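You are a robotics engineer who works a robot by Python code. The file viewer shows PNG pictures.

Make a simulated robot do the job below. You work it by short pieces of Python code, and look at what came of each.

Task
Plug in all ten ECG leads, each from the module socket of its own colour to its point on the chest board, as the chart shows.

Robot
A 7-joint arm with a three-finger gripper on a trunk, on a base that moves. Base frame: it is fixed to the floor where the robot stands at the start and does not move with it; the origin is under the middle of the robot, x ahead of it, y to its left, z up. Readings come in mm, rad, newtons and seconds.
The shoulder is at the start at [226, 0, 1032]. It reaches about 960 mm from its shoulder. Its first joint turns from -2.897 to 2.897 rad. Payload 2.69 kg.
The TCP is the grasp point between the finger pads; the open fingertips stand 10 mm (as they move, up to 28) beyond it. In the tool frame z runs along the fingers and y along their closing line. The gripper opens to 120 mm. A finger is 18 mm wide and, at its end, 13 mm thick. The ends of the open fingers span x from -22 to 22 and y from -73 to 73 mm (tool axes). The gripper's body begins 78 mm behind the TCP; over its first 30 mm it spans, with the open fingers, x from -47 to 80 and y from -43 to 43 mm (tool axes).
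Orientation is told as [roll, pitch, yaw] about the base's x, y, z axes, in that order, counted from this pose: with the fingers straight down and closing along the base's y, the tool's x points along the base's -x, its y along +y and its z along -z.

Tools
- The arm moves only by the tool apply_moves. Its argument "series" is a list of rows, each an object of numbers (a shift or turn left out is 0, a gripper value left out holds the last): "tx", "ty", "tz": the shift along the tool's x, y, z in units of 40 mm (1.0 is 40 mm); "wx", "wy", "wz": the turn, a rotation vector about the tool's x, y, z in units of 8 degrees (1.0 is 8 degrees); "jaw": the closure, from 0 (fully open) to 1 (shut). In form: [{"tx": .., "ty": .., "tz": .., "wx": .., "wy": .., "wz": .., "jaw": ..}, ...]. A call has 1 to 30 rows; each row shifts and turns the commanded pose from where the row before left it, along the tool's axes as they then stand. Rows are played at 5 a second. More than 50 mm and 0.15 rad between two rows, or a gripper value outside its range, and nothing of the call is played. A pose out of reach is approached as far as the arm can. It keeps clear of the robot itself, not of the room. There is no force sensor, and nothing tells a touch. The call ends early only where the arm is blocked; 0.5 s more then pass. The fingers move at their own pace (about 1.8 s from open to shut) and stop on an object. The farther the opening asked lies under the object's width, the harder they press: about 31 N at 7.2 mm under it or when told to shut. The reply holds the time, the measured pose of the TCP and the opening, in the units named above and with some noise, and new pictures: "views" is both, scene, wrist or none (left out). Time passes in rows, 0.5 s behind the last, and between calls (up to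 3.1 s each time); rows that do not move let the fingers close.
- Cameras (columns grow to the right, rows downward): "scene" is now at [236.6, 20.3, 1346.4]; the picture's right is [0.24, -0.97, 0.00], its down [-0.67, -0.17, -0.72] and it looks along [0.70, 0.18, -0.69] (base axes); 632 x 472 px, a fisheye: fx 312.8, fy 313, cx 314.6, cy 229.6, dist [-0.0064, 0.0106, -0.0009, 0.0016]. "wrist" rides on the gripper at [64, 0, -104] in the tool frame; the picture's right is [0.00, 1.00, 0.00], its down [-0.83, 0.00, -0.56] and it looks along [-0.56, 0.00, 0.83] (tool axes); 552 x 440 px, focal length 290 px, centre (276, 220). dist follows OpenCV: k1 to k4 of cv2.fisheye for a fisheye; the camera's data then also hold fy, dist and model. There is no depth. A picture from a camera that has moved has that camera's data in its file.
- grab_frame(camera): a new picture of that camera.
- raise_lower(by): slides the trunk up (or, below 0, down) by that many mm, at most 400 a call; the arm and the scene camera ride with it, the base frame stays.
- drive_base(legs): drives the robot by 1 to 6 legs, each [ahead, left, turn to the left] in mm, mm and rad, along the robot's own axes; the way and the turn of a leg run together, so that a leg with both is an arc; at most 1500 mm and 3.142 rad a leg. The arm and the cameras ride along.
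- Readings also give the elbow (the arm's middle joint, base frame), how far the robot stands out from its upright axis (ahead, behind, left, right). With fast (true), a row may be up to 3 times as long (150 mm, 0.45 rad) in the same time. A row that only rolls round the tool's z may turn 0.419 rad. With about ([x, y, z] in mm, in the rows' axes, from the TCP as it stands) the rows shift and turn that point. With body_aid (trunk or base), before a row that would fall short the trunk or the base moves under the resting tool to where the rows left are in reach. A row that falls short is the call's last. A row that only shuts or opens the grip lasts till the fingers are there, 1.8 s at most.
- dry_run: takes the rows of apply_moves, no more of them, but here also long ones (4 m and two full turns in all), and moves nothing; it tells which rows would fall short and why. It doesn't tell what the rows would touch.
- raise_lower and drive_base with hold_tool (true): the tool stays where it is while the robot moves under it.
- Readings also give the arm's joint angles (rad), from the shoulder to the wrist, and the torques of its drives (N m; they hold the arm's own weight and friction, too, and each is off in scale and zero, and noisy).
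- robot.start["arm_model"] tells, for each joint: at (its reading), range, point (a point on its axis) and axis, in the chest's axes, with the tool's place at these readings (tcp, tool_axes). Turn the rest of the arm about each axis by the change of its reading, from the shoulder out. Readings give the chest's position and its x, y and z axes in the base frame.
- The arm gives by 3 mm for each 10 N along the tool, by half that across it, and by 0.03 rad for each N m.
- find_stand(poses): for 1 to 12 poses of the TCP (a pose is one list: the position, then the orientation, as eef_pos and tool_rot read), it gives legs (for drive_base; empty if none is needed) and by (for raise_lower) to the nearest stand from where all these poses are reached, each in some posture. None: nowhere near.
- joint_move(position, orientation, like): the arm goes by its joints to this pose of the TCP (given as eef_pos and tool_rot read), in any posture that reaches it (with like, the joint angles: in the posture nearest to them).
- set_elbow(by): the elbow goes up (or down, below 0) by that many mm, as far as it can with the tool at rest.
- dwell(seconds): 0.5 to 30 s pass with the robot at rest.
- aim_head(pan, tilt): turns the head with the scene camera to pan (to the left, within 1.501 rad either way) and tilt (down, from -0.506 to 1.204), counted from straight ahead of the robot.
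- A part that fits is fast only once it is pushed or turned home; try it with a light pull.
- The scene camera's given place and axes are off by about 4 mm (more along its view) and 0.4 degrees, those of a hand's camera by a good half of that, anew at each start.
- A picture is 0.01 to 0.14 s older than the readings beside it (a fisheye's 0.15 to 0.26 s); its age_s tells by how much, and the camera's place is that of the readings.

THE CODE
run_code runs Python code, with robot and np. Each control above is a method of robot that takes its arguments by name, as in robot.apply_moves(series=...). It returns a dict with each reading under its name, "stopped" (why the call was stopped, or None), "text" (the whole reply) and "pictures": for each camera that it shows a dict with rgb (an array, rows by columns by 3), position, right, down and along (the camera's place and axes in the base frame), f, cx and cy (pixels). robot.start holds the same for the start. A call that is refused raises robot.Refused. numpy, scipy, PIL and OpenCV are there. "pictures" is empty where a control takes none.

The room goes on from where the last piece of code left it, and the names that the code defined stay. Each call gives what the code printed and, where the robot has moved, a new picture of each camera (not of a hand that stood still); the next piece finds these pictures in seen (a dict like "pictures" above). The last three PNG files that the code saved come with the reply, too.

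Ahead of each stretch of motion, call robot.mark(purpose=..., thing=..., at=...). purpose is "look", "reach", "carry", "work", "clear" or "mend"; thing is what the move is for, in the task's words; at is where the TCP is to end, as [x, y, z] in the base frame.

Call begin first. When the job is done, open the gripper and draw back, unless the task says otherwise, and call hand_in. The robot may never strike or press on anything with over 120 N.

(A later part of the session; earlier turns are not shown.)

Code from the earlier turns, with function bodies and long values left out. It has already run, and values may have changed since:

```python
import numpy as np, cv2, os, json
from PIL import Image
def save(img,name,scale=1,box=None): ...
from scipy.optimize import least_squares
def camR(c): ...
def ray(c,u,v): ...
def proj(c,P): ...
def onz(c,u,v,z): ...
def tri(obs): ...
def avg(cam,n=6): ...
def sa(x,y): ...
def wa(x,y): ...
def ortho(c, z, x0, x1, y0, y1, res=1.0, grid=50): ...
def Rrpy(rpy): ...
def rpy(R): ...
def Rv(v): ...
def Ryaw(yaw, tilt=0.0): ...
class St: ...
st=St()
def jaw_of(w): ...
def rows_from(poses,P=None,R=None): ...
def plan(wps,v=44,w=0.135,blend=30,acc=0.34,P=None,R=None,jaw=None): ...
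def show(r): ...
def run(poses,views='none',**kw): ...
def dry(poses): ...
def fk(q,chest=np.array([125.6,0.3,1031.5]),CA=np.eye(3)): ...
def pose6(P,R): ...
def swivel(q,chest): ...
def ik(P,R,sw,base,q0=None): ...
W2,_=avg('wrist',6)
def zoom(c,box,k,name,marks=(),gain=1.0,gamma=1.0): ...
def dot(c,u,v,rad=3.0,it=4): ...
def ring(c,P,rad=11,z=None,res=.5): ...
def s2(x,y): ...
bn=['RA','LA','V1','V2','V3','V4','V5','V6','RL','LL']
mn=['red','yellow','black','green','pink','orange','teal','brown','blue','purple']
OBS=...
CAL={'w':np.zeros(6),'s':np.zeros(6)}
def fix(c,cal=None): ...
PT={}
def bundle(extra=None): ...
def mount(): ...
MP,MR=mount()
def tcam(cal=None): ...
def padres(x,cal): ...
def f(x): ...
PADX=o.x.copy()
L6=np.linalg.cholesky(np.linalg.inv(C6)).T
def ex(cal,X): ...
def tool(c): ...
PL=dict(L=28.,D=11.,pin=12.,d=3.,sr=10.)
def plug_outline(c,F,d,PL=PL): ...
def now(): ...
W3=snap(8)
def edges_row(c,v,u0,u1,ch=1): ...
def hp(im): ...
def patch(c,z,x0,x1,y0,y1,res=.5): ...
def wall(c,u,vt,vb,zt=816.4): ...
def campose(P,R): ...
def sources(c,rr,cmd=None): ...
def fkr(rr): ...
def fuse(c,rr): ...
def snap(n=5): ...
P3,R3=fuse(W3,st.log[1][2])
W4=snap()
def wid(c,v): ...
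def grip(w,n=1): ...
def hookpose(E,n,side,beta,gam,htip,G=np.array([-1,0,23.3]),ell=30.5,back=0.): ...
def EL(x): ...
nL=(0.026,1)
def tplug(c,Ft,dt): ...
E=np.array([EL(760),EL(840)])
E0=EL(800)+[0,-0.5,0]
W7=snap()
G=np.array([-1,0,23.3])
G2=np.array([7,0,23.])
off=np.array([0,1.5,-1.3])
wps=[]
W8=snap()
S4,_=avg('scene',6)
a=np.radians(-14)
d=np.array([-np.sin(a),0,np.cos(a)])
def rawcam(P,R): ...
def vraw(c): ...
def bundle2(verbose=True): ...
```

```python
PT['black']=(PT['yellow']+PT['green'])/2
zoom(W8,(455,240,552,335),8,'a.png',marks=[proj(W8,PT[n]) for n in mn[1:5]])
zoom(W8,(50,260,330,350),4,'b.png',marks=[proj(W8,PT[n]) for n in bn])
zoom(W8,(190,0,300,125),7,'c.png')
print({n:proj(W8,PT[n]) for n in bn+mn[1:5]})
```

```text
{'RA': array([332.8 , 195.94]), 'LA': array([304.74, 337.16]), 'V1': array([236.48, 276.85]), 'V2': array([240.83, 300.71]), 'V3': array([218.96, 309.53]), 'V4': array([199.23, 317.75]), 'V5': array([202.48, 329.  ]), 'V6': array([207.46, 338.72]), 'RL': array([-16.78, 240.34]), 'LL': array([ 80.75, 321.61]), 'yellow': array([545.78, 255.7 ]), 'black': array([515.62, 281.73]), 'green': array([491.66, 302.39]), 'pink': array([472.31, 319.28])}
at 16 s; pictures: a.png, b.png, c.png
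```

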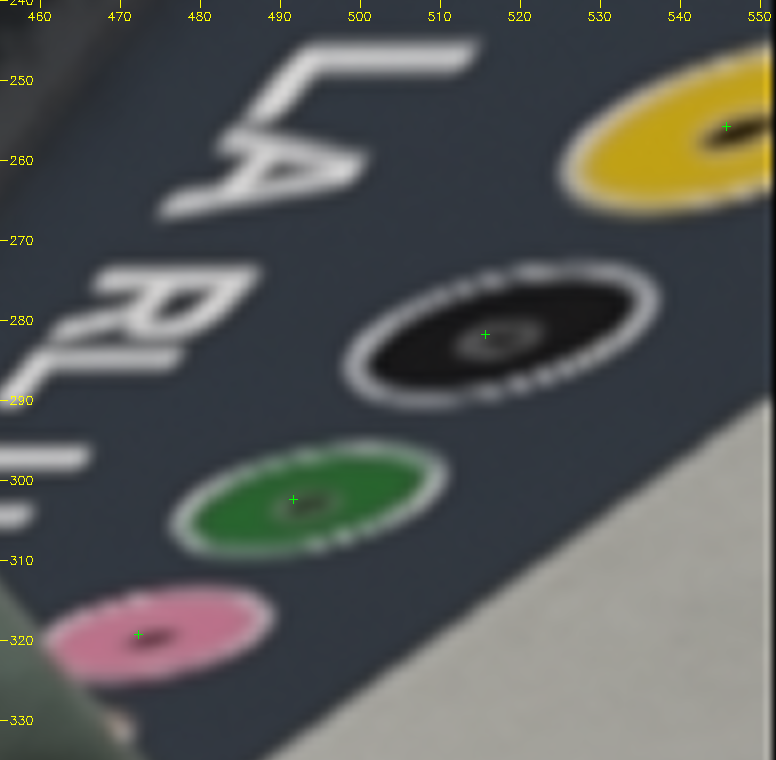

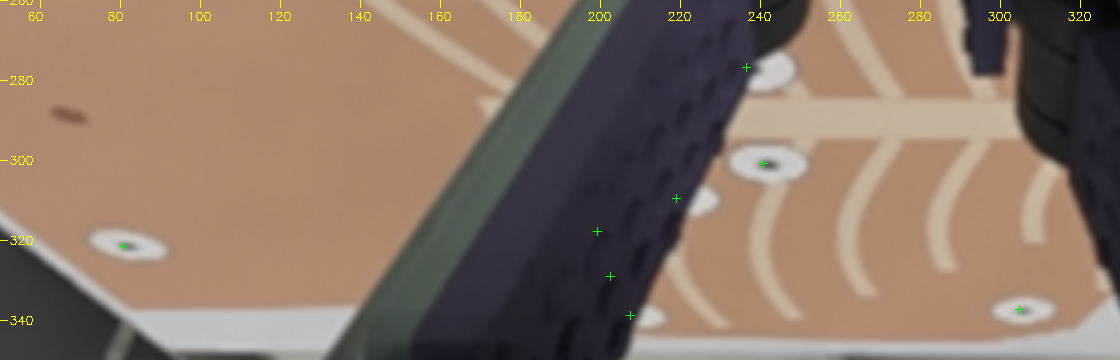

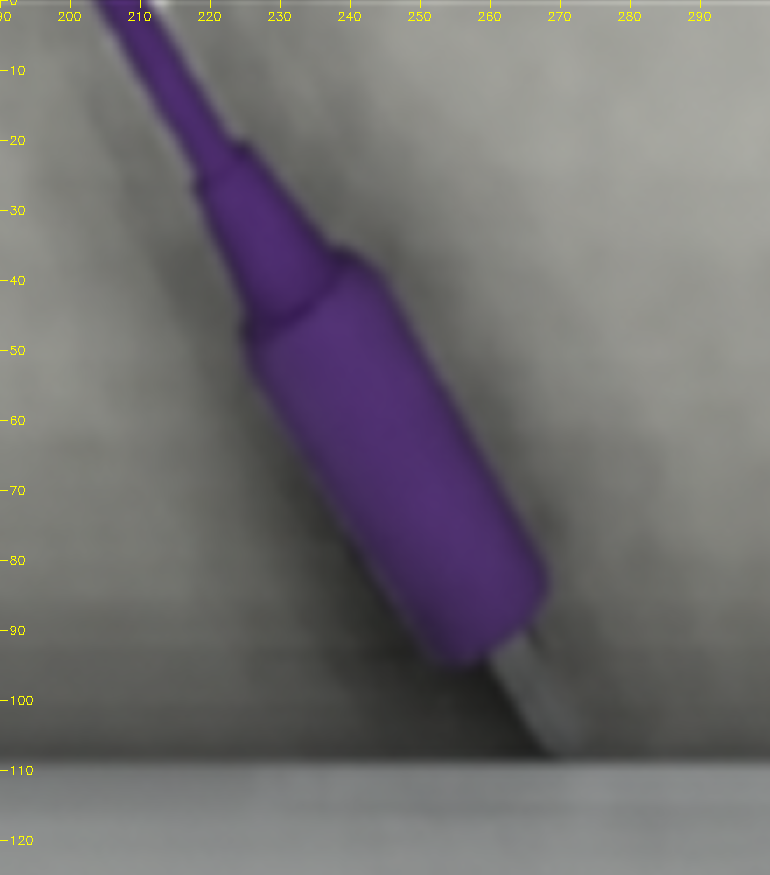

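```python
OBS+=[('LL',W8,*dot(W8,82,321.5,2.5),.3),('V2',W8,*dot(W8,242,301,3),.3),('LA',W8,*dot(W8,305.8,337.5,2.5),.3),('black',W8,517.6,282.1,.3),('green',W8,493.5,302.6,.3),('pink',W8,473.9,319.6,.3),('yellow',W8,547.7,256.5,.6)]
OBS+=[('pu1',W3,278.4,204.2,.5),('pu1',W4,276.8,231.4,.5),('waist',W2,275.2,275.7,.5),('waist',W3,268.3,333.8,.5)]
OBS+=[('psr',W2,285.6,87.3,.5),('psr',W3,279.3,121.5,.5),('psr',W4,277.6,142.3,.5),('psr2',W2,333.,87.5,.5),('psr2',W3,336.8,122.5,.5),('psr2',W4,344.5,143.,.5)]
OBS=[o for o in OBS if not o[0].startswith(('bb','bo','bp','bred'))]
o=bundle2(2)
def re(c):
    d=campose(c['P'],c['R']); d.update({k:c[k] for k in c if k not in d}); return d
w8=re(W8)
ZT=783.7; ZP=ZT+5.5
for uv in((233.5,42.5),(259.5,88),(270.5,106),(221.5,23)): print(onz(w8,*uv,ZP))
print('wall foot',onz(w8,100,108.7,ZT),onz(w8,277,108.7,ZT),onz(w8,420,109,ZT),'top',onz(w8,277,136.5,814.5))
```

```text
cal {'w': array([ 0.04,  1.89,  5.36, -0.  , -0.39, -0.03]), 's': array([ 1.11,  1.12, -3.16, -0.12,  0.34,  0.06])} sd [0.24 0.46 0.99 0.11 0.1  0.05 1.89 2.36 2.01 0.18 0.16 0.16]
bad []
LA [ 828.46 -287.85  815.92] [0.84 1.77 1.25]
LL [ 569.88 -234.28  815.91] [0.88 1.26 1.24]
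RA [835.2  -44.03 815.91] [1.1  1.   1.25]
RL [573.98 -84.18 815.91] [0.5  0.96 1.24]
V1 [ 760.72 -141.37  815.91] [0.97 1.31 1.24]
V2 [ 759.13 -187.19  815.92] [0.59 1.31 1.24]
V3 [ 733.66 -206.7   815.91] [0.93 1.42 1.24]
V4 [ 708.05 -226.89  815.91] [0.91 1.43 1.24]
V5 [ 704.78 -258.8   815.91] [0.95 1.52 1.24]
V6 [ 704.33 -290.44  815.91] [0.99 1.61 1.24]
blue [ 971.46 -307.04  841.82] [1.87 2.24 1.29]
brown [ 971.82 -274.15  841.82] [1.85 2.12 1.29]
green [ 973.03 -142.15  841.81] [1.53 1.69 1.29]
orange [ 972.36 -208.27  841.82] [1.85 1.91 1.29]
pink [ 972.92 -175.44  841.82] [1.52 1.85 1.29]
pk1 [750.27 131.11 783.34] [1.33 0.63 2.22]
pk2 [776.86 127.16 784.28] [1.56 0.67 2.23]
psr [619.86  97.71 787.04] [0.31 1.02 3.69]
psr2 [649.3   99.88 787.99] [0.84 0.95 3.55]
pu1 [623.31  48.85 786.91] [0.34 1.42 2.57]
purple [ 971.69 -340.09  841.82] [1.94 2.36 1.29]
red [973.96 -43.37 841.82] [1.98 1.47 1.29]
teal [ 972.35 -241.08  841.82] [1.86 2.01 1.29]
waist [623.19 -38.33 815.91] [0.41 0.98 1.24]
yellow [973.62 -76.5  841.82] [1.6  1.42 1.29]
[778.    36.85 789.2 ]
[789.42  14.04 789.2 ]
[795.12   3.49 789.2 ]
[773.38  45.26 789.2 ]
wall foot [691.24   1.59 783.7 ] [798.8   -1.04 783.7 ] [885.44  -3.35 783.7 ] top [798.83  -0.98 814.5 ]
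at 16 s; pictures: none, as the robot has not moved
```

```python
def jaw_of(w): return float(np.clip(0.85+(18.5-w)/149.,0,1)) if w<40 else float(np.clip(1-w/120.,0,1))
p=plan([([785,25,872],Ryaw(13),jaw_of(17)),([779,35,842],Ryaw(117),jaw_of(17))],w=0.145)
print(len(p)); dry(p)
robot.mark(purpose='mend',thing='purple lead',at=[779,35,811])
r=run(p); W9=snap()
dA=np.array([0.456,-0.89,0])
PL.update(L=26.,pin=12.)
zoom(W9,(200,60,360,260),6,'a.png',gamma=0.8,marks=plug_outline(W9,[789.5,14,ZP],dA))
```

```text
28
every row is in reach
t 21.9 eef [779.   34.6 843.7] err [ 0.  -0.4  1.7] roterr(deg) [-0.1  -0.05  0.06] w 17.4 q [-1.43  1.88  1.62  2.14 -1.81 -1.37 -2.73] elb [485.0, 233.5, 1142.3] 
pose [778.51  34.65 843.23] off [-0.49 -0.35  1.23] [-0.13 -0.03  0.12] fk [ 0.09 -0.59  0.8 ] tau [-0.45, 15.42, -9.73, -1.68, 0.04, 0.13, -0.08]
at 22 s; pictures: scene, wrist, a.png
```

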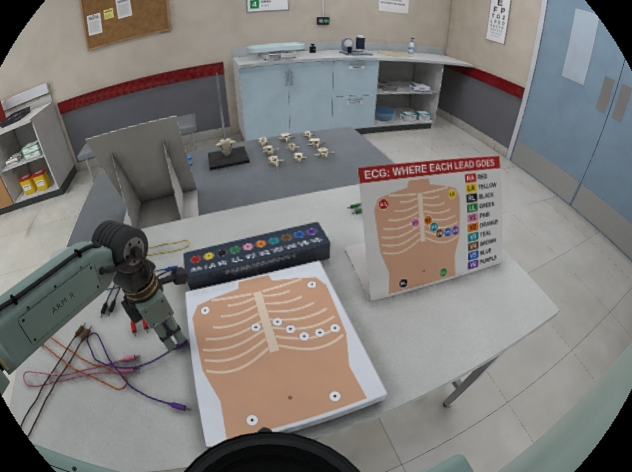

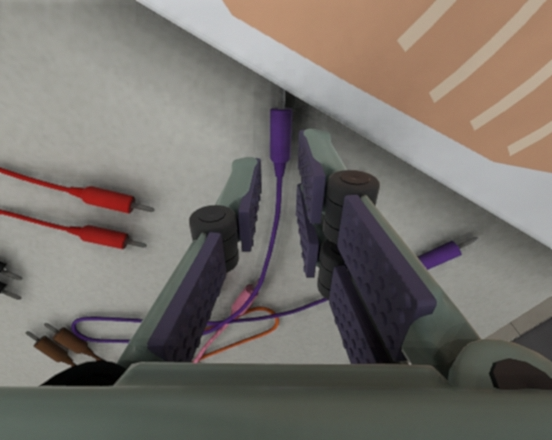

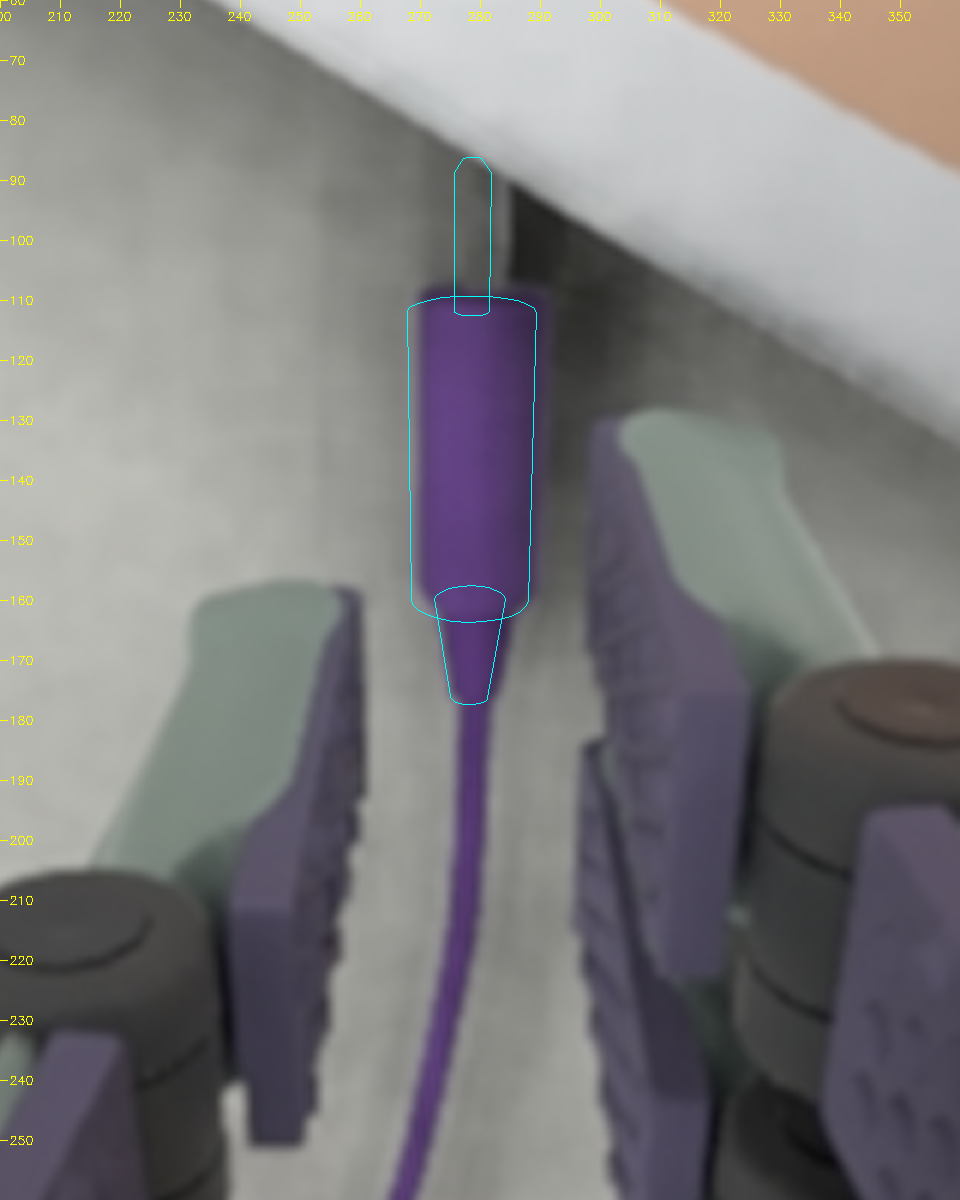

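```python
Ff=onz(W9,281,109,ZP); Rr=onz(W9,279.8,159,ZP); d=(Ff-Rr)/np.linalg.norm(Ff-Rr); print(Ff,Rr,np.linalg.norm(Ff-Rr),d)
yaw=np.degrees(np.arctan2(-d[1],-d[0])); off=W9['P']-st.P
Pg=np.r_[(Rr+2.5*d)[:2],811.2]-off; print(yaw,Pg)
p=plan([(Pg,Ryaw(yaw),None)],v=20); p.append((Pg,Ryaw(yaw),jaw_of(8.3)))
r=run(p); W10=snap()
zoom(W10,(200,60,360,260),6,'a.png',gamma=0.8,marks=tplug(W10,[23.5,0,22.3],[1,0,0]))
```

```text
[789.04  12.2  789.2 ] [777.09  36.33 789.2 ] 26.92550590862299 [ 0.44 -0.9   0.  ]
116.34442692086445 [778.69  34.44 809.97]
t 23.7 eef [779.3  32.5 811.2] err [ 0.61 -1.94  1.23] roterr(deg) [0.   0.26 0.31] w 12.2 q [-1.41  1.84  1.69  2.15 -1.74 -1.32 -2.74] elb [490.9, 235.2, 1129.0] 
pose [779.07  32.84 810.87] off [ 0.38 -1.59  0.91] [-0.14  0.17  0.19] fk [ 0.45 -2.2   0.48] tau [-0.18, 15.49, -10.25, -1.5, -0.01, 0.05, -0.1]
at 24 s; pictures: scene, wrist, a.png
```

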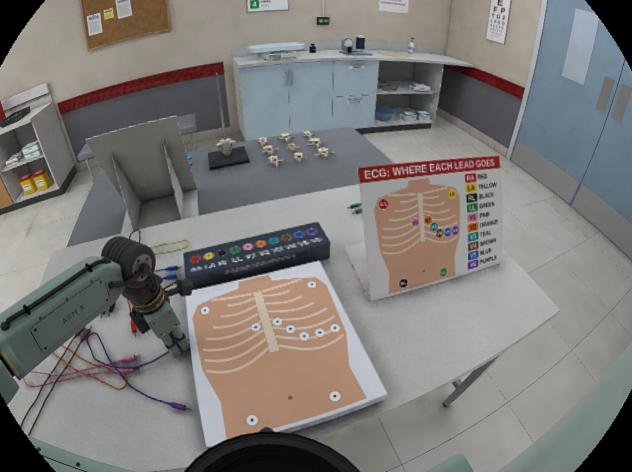

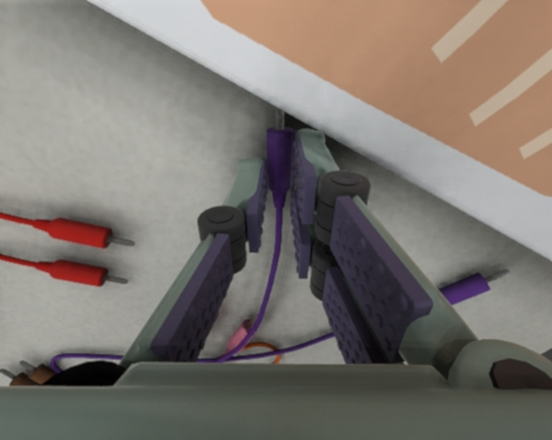

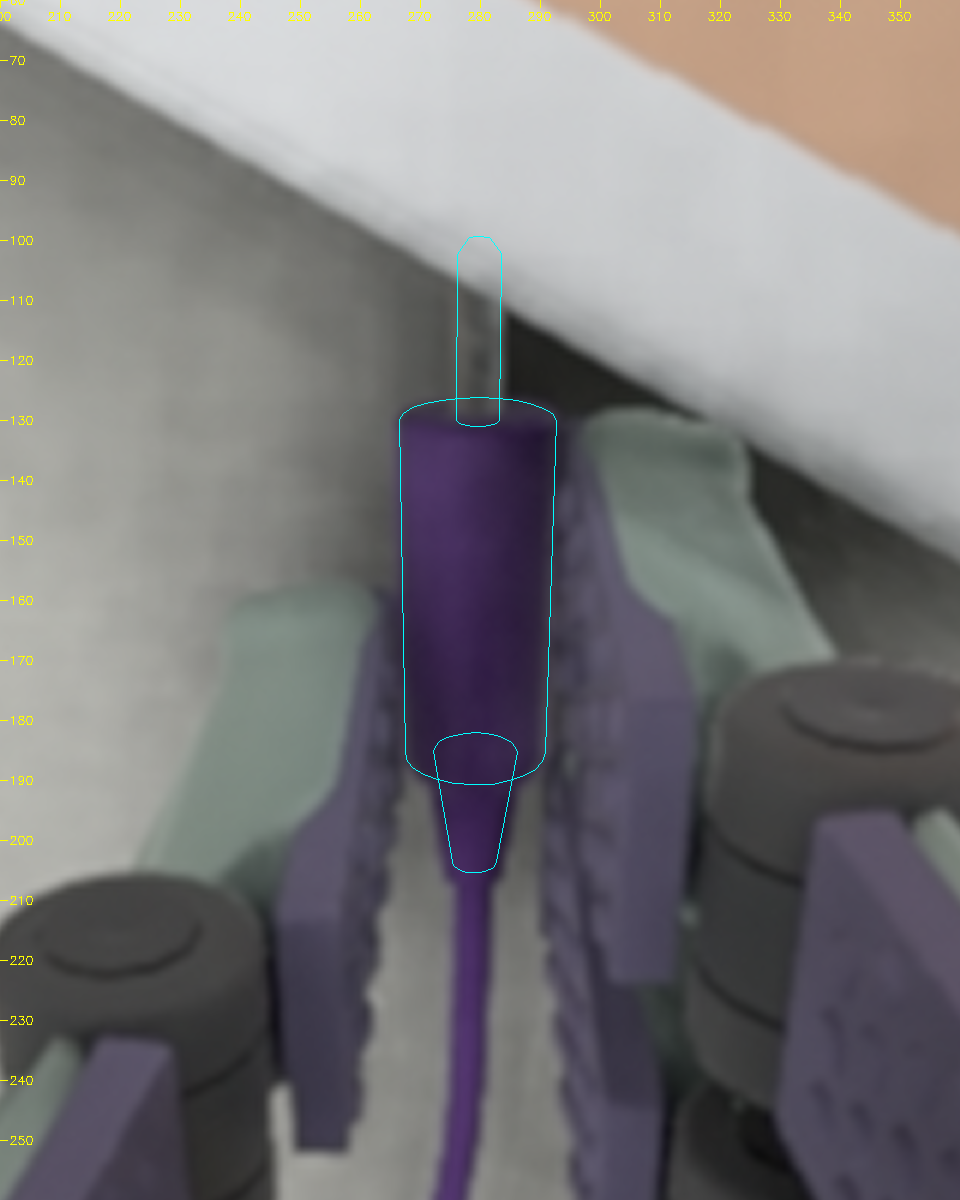

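```python
def CL(x): return np.array([x,-1.04-0.0254*(x-798.8),ZT])
nL=(0.0254,1)
def cornerpose(C,n,beta,T,ds=0.,dh=0.):
    """tool pose that puts the tool point T (pin tip centre) into the corner C; pin on the tool's +x side"""
    n=np.array([n[0],n[1],0.]); n/=np.linalg.norm(n)
    R=Ryaw(np.degrees(np.arctan2(n[1],n[0])),beta)
    return np.array(C,float)+n*(1.5+ds)+[0,0,1.5+dh]-R@np.array([T[0],0,T[1]]),R
def Tof(a,ell,gx,gz=22.): a=np.radians(a); return (gx+ell*np.sin(a),gz+ell*np.cos(a))
def clear(P,R,C,n):
    n=np.array([n[0],n[1],0.]); n/=np.linalg.norm(n)
    return [(round(float((P+R@k-C)@n),1),round(float((P+R@k-C)[2]),1)) for k in np.array([[22,0,27.5],[-22,0,27.5]])]
C0=CL(800); off=np.array([0,-1.0,0.9])
SEQ=[(90,30.5,3,25),(80,30.2,3,17),(70,30,3,9),(60,29.8,3,1),(50,29.6,3,-7),(40,29.5,2.7,-15),(30,29.5,2.3,-22.5),(20,29.7,1.7,-30),(10,30,1,-37)]
CP=[cornerpose(C0,nL,b,Tof(a,l,gx),-1.0,-1.0) for a,l,gx,b in SEQ]
for (P_,R_) in CP: print(P_,clear(P_,R_,C0,nL))
Pa,Ra=cornerpose(C0,nL,25,Tof(90,30.5,3),4,3)
p1=plan([(st.P+[0,4,8],None),(Pa-off,Ra)],v=15,blend=5)
p2=plan([(P_-off,R_) for P_,R_ in CP[:5]],v=5,w=0.09,blend=0,P=p1[-1][0],R=p1[-1][1])
p3=plan([(P_-off,R_) for P_,R_ in CP[5:]],v=5,w=0.09,blend=0,P=p2[-1][0],R=p2[-1][1])
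print(len(p1),len(p2),len(p3)); dry(p1+p2+p3)
robot.mark(purpose='work',thing='purple lead',at=[float(v) for v in p3[-1][0]])
r=run(p1+p2); W11=snap()
def plugT(c,T,a):
    a=np.radians(a); d=np.array([np.sin(a),0,np.cos(a)]); return tplug(c,np.array([T[0],0,T[1]])-10.5*d,d)
Tm=(C0+[0,1.5,1.5]-W11['P'])@W11['R']; print('corner in tool',Tm)
zoom(W11,(200,60,360,260),6,'a.png',gamma=0.7,marks=plugT(W11,Tm[[0,2]],50)+[proj(W11,np.array([CL(770),CL(830)]))])
```

```text
[800.55  20.49 818.3 ] [(13.2, 0.4), (53.1, 19.0)]
[800.61  22.77 819.83] [(10.8, 3.4), (52.9, 16.3)]
[800.67  25.18 820.94] [(8.8, 6.6), (52.3, 13.5)]
[800.73  27.58 821.6 ] [(7.1, 10.0), (51.1, 10.8)]
[800.79  29.9  821.79] [(5.8, 13.5), (49.5, 8.1)]
[800.84  31.89 821.67] [(4.6, 17.1), (47.1, 5.7)]
[800.87  33.37 821.6 ] [(3.6, 20.9), (44.2, 4.1)]
[800.91  34.64 821.49] [(2.9, 25.0), (41.0, 3.0)]
[800.93  35.4  821.63] [(2.4, 29.2), (37.5, 2.7)]
8 10 8
every row is in reach
t 27.8 eef [800.3  31.4 820.9] err [-0.49  0.5   0.01] roterr(deg) [ 0.24 -0.06  0.16] w 12.2 q [-1.41  1.67  1.57  2.05 -1.75 -1.45 -2.18] elb [490.0, 246.6, 1069.1] 
pose [800.93  32.03 822.01] off [0.14 1.12 1.12] [ 0.24 -0.06  0.15] fk [1.17 0.96 1.9 ] tau [0.58, 16.18, -11.14, 0.11, -0.91, 0.41, -0.04]
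corner in tool [27.05  0.24 40.28]
at 28 s; pictures: scene, wrist, a.png
```

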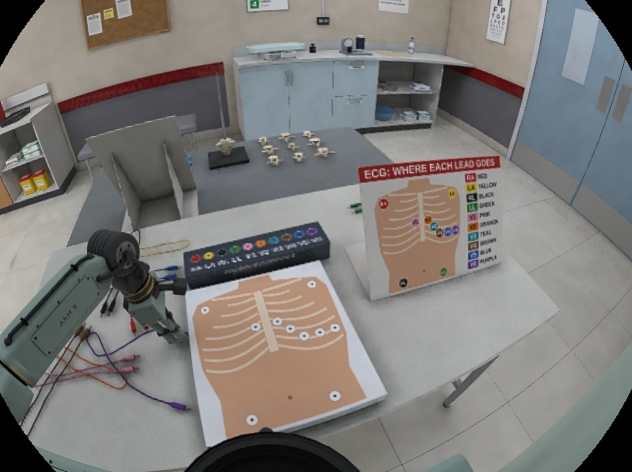

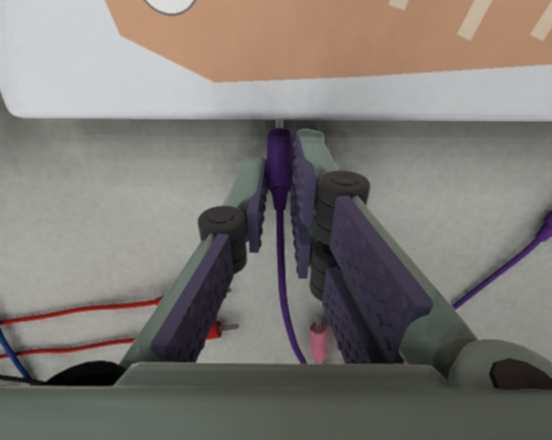

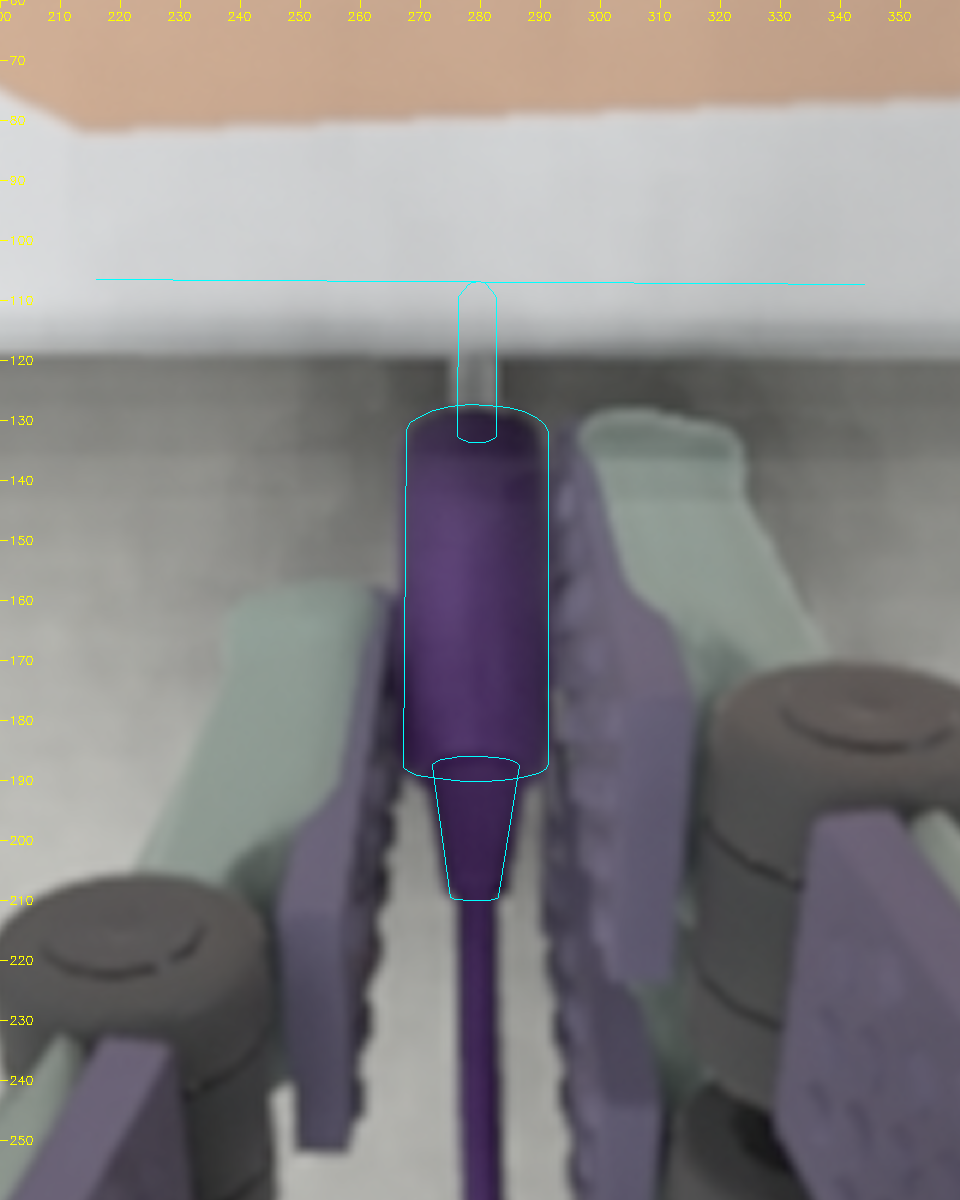

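```python
r=run(p3); W12=snap()
Tm=(C0+[0,1.5,1.5]-W12['P'])@W12['R']; print('corner in tool',Tm)
zoom(W12,(210,100,350,280),6,'a.png',gamma=0.7,marks=plugT(W12,Tm[[0,2]],10)+[proj(W12,np.array([CL(770),CL(830)]))])
zoom(W12,(210,100,350,280),6,'b.png',gamma=0.6)
```

```text
t 29.8 eef [800.1  36.  821.4] err [-0.83 -0.4   0.67] roterr(deg) [-0.07  0.05  0.06] w 12.2 q [-1.52  1.4   1.51  1.83 -2.04 -1.49 -1.85] elb [451.8, 249.4, 977.9] 
pose [800.62  36.7  822.01] off [-0.3   0.3   1.28] [-0.14  0.12  0.03] fk [0.41 0.89 1.61] tau [0.97, 17.06, -11.53, 1.74, -1.44, 0.48, -0.08]
corner in tool [ 6.69 -0.35 51.24]
at 30 s; pictures: scene, wrist, a.png, b.png
```

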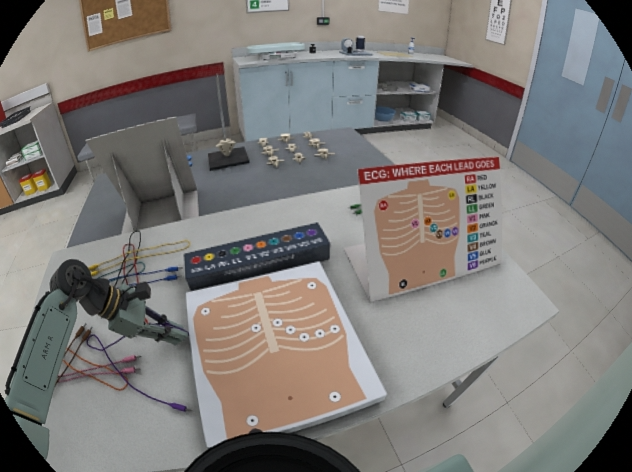

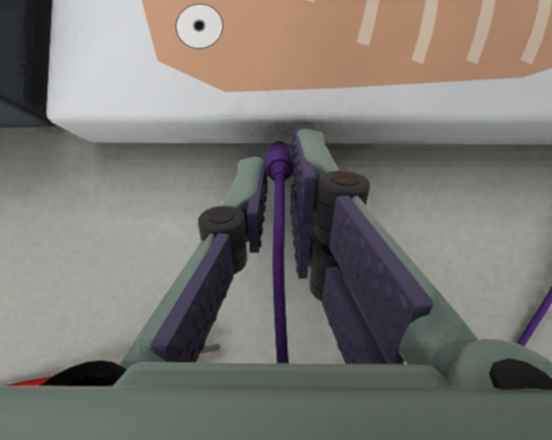

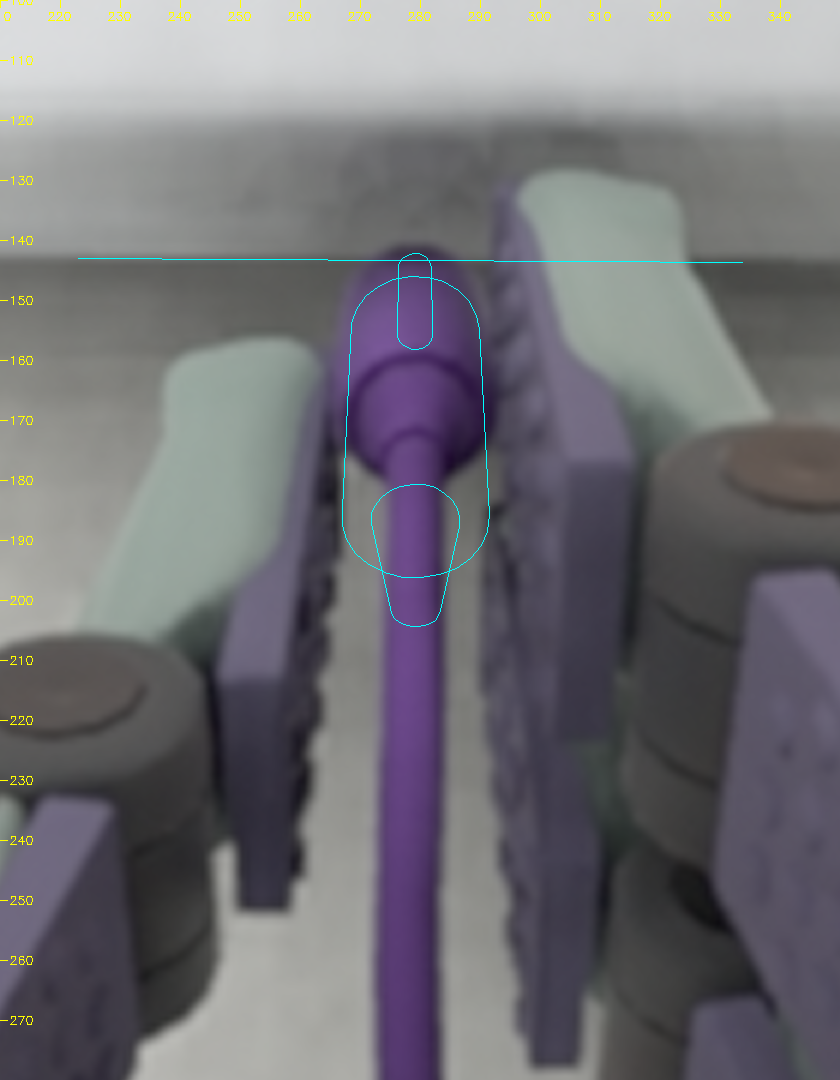

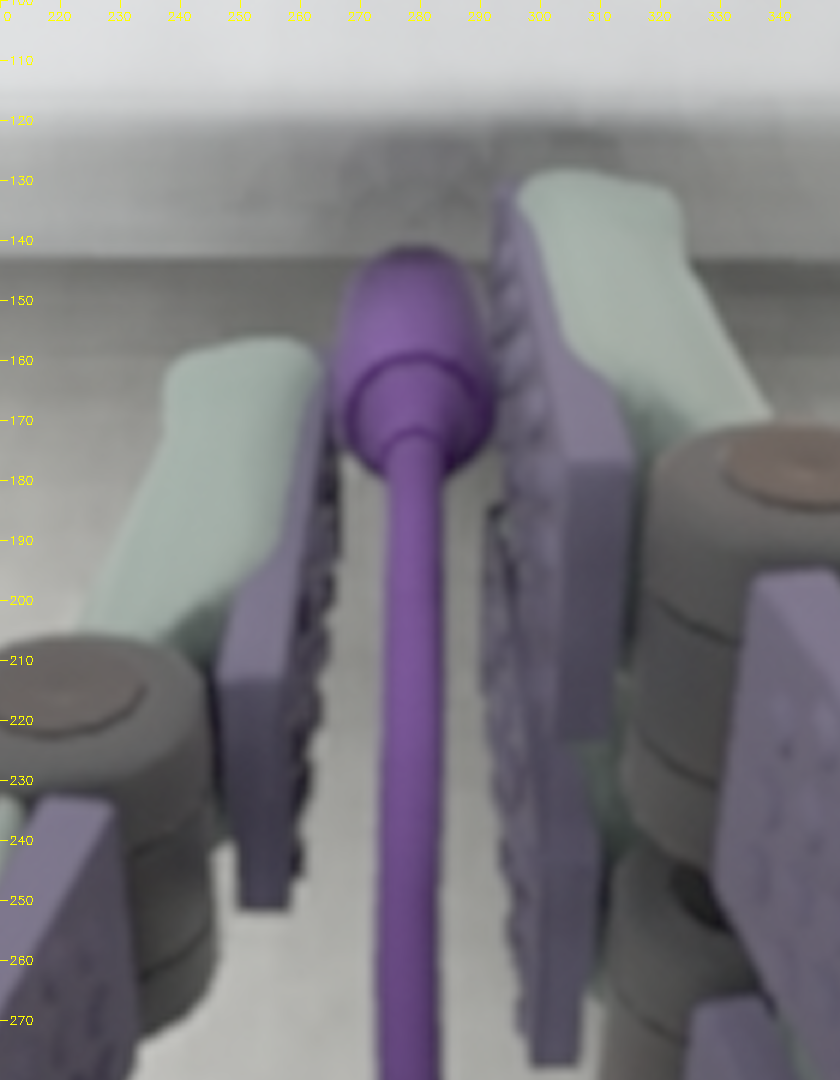

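```python
off=np.array([0,0,1.2])
CP=[cornerpose(C0,nL,b,Tof(a,24.5,9,26),-0.3,-0.8) for a,b in[(8,-31),(22,-25)]]
for (P_,R_) in CP: print(P_,clear(P_,R_,C0,nL))
r=run(plan([(P_-off,R_) for P_,R_ in CP],v=5,w=0.09,blend=0)); W13=snap()
Tm=(C0+[0,1.5,1.5]-W13['P'])@W13['R']; print('corner in tool',Tm)
zoom(W13,(210,100,350,240),6,'a.png',gamma=0.7,marks=plugT(W13,Tm[[0,2]],22)+[proj(W13,np.array([CL(770),CL(830)]))])
```

```text
[800.96  36.64 821.09] [(4.7, 25.1), (42.4, 2.5)]
[800.97  37.18 820.87] [(6.7, 21.5), (46.6, 2.9)]
t 31.1 eef [800.6  35.5 821.2] err [-0.37 -1.68  1.53] roterr(deg) [-0.5  -0.09 -0.2 ] w 12.2 q [-1.5   1.52  1.53  1.92 -1.95 -1.45 -1.95] elb [460.5, 251.2, 1014.1] 
pose [800.5   36.48 821.44] off [-0.47 -0.71  1.77] [-0.52 -0.16 -0.22] fk [-0.65 -0.66  1.86] tau [-0.89, 17.08, -9.84, 0.07, -0.13, 0.39, -0.15]
corner in tool [16.92 -0.45 48.23]
at 31 s; pictures: scene, wrist, a.png
```

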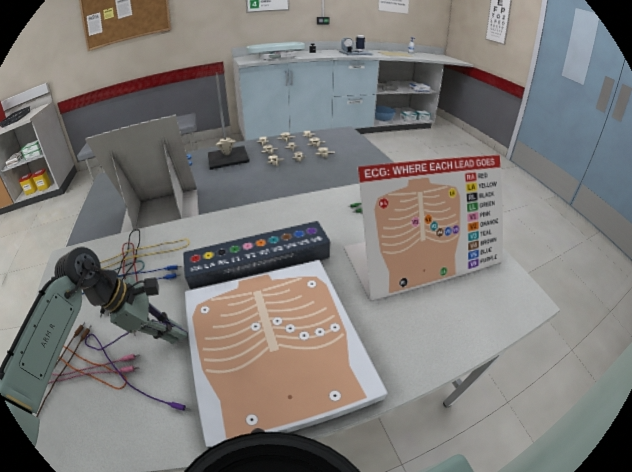

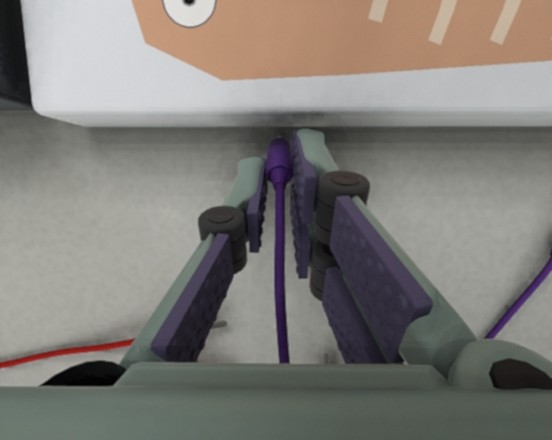

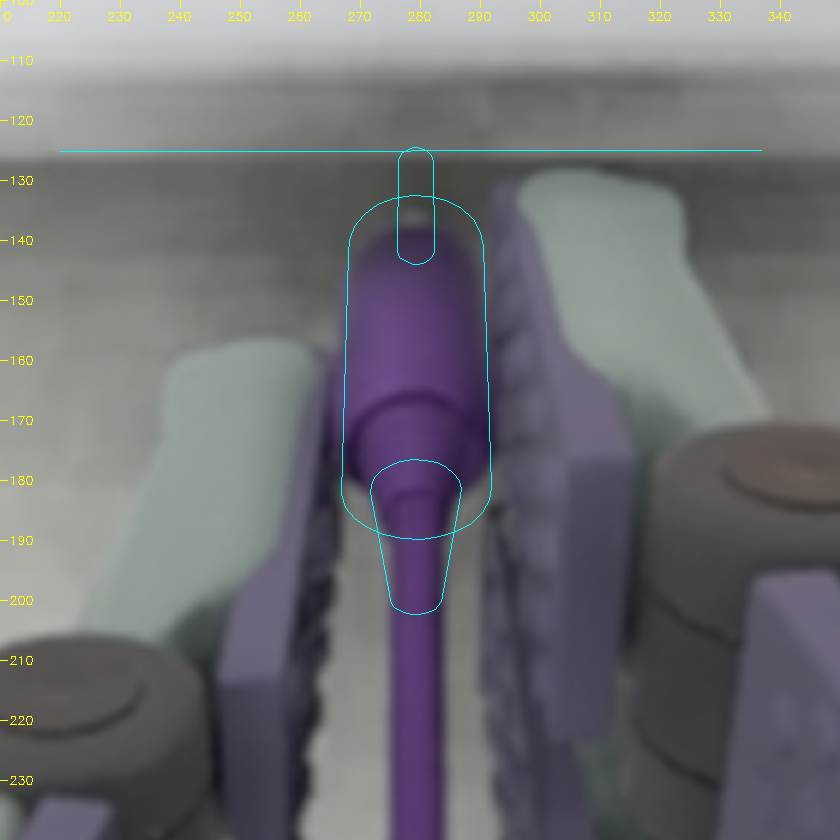

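```python
S5,_=avg('scene',10); s5=fix(S5)
def fingers(c,P,R,w=11.5):
    out=[]
    for x0,x1,y in((-9,9,-w/2),(4,22,w/2),(-22,-4,w/2)):
        out.append(proj(c,P+np.array([[x0,y,-18],[x0,y,27.5],[x1,y,27.5],[x1,y,-18]])@R.T))
    return out
a=np.radians(5); d=np.array([np.sin(a),0,np.cos(a)]); T=np.array([12.3,0,46.1])
zoom(s5,(150,315,210,365),14,'a.png',gamma=0.7,marks=fingers(s5,W13['P'],W13['R'])+plug_outline(s5,W13['P']+W13['R']@(T-10.5*d),W13['R']@d)+[proj(s5,PT['RA'])])
zoom(s5,(150,315,210,365),14,'b.png',gamma=0.7)
zoom(W10,(255,95,305,215),9,'c.png',gamma=0.6)
print(proj(s5,PT['RA']),ring(s5,PT['RA']),proj(s5,PT['RL']),ring(s5,PT['RL']))
```

```text
[204.73 309.44] (np.float64(204.38053634952155), np.float64(309.22099489087105)) [251.66 419.04] (np.float64(251.3822974354587), np.float64(419.2725496180472))
at 31 s; pictures: a.png, b.png, c.png
```

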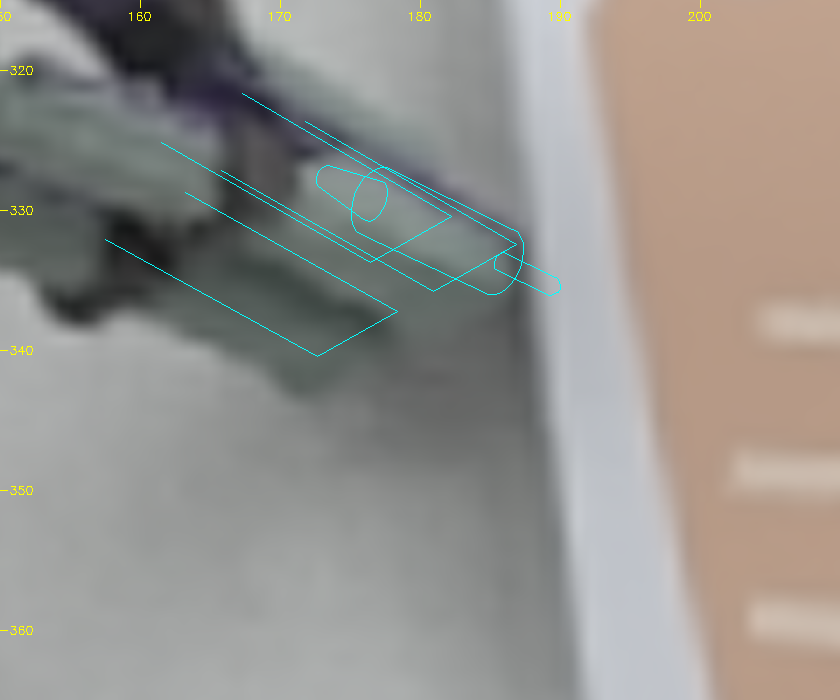

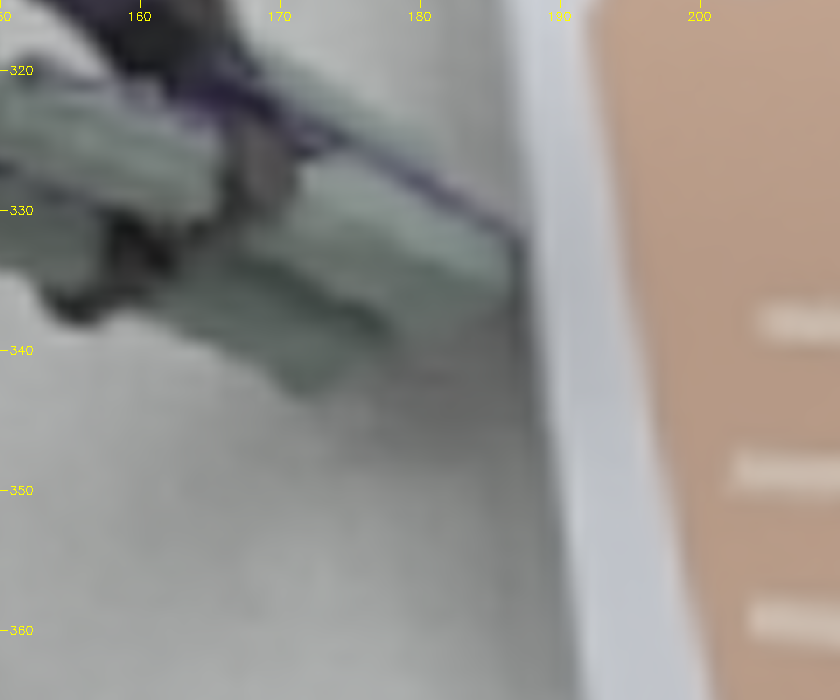

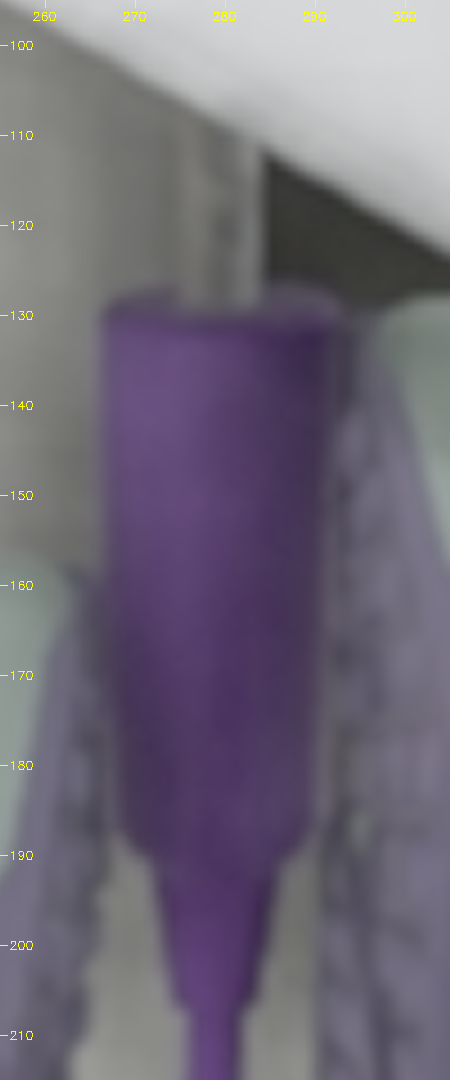

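```python
ims=[zoom(c,(258,122,300,215),10,None,gamma=0.6) for c in (W11,W12,W13)]
Image.fromarray(np.concatenate(ims,1)).save('a.png')
for c,vs in((W12,(150,160,168,176,190)),(W13,(146,160,174,182,196))):
    for v in vs: print(v,np.round(c['rgb'][v,261:296,1]).astype(int).tolist())
```

```text
150 [61, 60, 60, 60, 60, 57, 58, 56, 51, 49, 47, 48, 48, 48, 48, 47, 46, 46, 45, 43, 42, 41, 38, 36, 36, 35, 34, 37, 44, 54, 52, 45, 46, 55, 63]
160 [103, 90, 73, 61, 56, 54, 53, 51, 51, 51, 50, 45, 40, 30, 26, 24, 23, 23, 24, 23, 22, 20, 18, 19, 20, 20, 23, 23, 24, 25, 29, 35, 42, 49, 59]
168 [70, 62, 57, 43, 37, 38, 32, 19, 15, 25, 34, 37, 38, 40, 42, 43, 43, 44, 42, 40, 37, 32, 27, 23, 21, 19, 19, 16, 13, 10, 9, 13, 27, 40, 43]
176 [62, 56, 39, 24, 19, 30, 53, 63, 47, 27, 22, 26, 25, 25, 34, 41, 42, 40, 38, 34, 30, 25, 18, 8, 4, 6, 6, 8, 21, 37, 48, 51, 48, 44, 43]
190 [41, 34, 31, 29, 30, 28, 57, 88, 97, 97, 99, 99, 94, 79, 57, 47, 45, 45, 42, 37, 33, 28, 28, 49, 73, 81, 80, 80, 78, 65, 46, 40, 33, 36, 45]
146 [60, 60, 61, 60, 58, 57, 57, 52, 44, 39, 39, 39, 38, 37, 36, 37, 36, 35, 33, 31, 30, 29, 27, 26, 26, 26, 27, 28, 34, 44, 52, 50, 48, 49, 51]
160 [96, 82, 66, 57, 53, 49, 43, 41, 41, 42, 43, 43, 45, 46, 45, 44, 42, 41, 39, 37, 35, 33, 32, 30, 28, 27, 25, 24, 24, 26, 30, 32, 35, 45, 55]
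174 [59, 54, 38, 17, 14, 23, 20, 11, 10, 17, 26, 30, 32, 33, 35, 35, 36, 37, 36, 33, 31, 28, 24, 21, 18, 16, 15, 15, 16, 15, 11, 15, 25, 34, 36]
182 [58, 39, 20, 15, 18, 31, 54, 74, 77, 65, 48, 33, 28, 31, 31, 26, 23, 24, 23, 20, 20, 19, 17, 12, 11, 18, 34, 50, 60, 65, 64, 60, 55, 51, 47]
196 [27, 29, 29, 26, 32, 63, 91, 94, 90, 89, 89, 90, 91, 84, 60, 37, 32, 33, 32, 31, 28, 22, 22, 44, 67, 76, 78, 80, 75, 58, 39, 35, 36, 27, 22]
at 31 s; pictures: a.png
```

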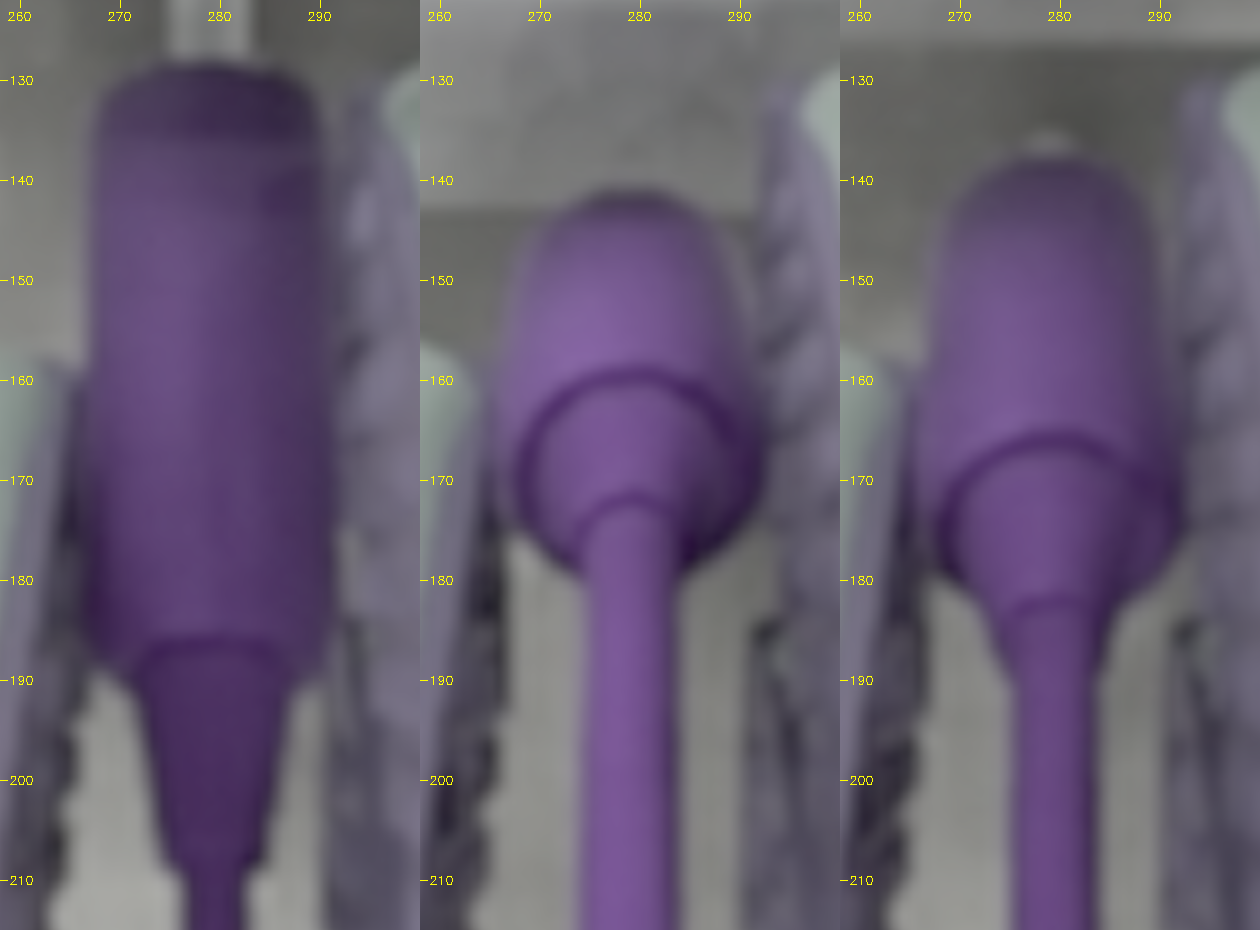

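```python
ZT=781.6; PL.update(L=26.5,pin=13.,d=4.)
def CL(x): return np.array([x,-1.3-0.0254*(x-798.8),ZT])
def cornerpose(C,n,beta,T,ds=0.,dh=0.):
    n=np.array([n[0],n[1],0.]); n/=np.linalg.norm(n)
    R=Ryaw(np.degrees(np.arctan2(n[1],n[0])),beta)
    return np.array(C,float)+n*(2+ds)+[0,0,2+dh]-R@np.array([T[0],0,T[1]]),R
def plugT(c,T,a,y=0.):
    a=np.radians(a); d=np.array([np.sin(a),0,np.cos(a)]); return tplug(c,np.array([T[0],y,T[1]])-11*d,d)
C0=CL(800); off=np.array([0,-0.7,1.6])
P_,R_=cornerpose(C0,nL,-19,Tof(26,26.5,9,22),0,-0.3); print(P_,clear(P_,R_,C0,nL))
r=run(plan([(P_-off,R_)],v=4,w=0.06,blend=0)); W14=snap()
Tm=(C0+[0,2,2]-W14['P'])@W14['R']; print('corner in tool',Tm)
Image.fromarray(np.concatenate([zoom(W14,(245,100,315,215),8,None,gamma=0.6,marks=plugT(W14,Tm[[0,2]],26)),zoom(W14,(245,100,315,215),8,None,gamma=0.6)],1)).save('a.png')
```

```text
[800.92  35.07 819.91] [(6.7, 19.5), (48.3, 5.1)]
t 32.1 eef [801.3  37.5 822.2] err [0.38 1.73 3.89] roterr(deg) [-0.2  -0.21  0.34] w 12.2 q [-1.48  1.57  1.54  1.97 -1.88 -1.44 -2.03] elb [468.5, 252.5, 1034.6] 
pose [800.62  36.87 822.08] off [-0.3   1.1   3.77] [-0.22 -0.29  0.28] fk [-0.56  0.37  3.65] tau [0.3, 15.55, -8.53, 0.51, -0.45, 0.21, -0.11]
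corner in tool [21.53  0.08 48.25]
at 32 s; pictures: scene, wrist, a.png
```

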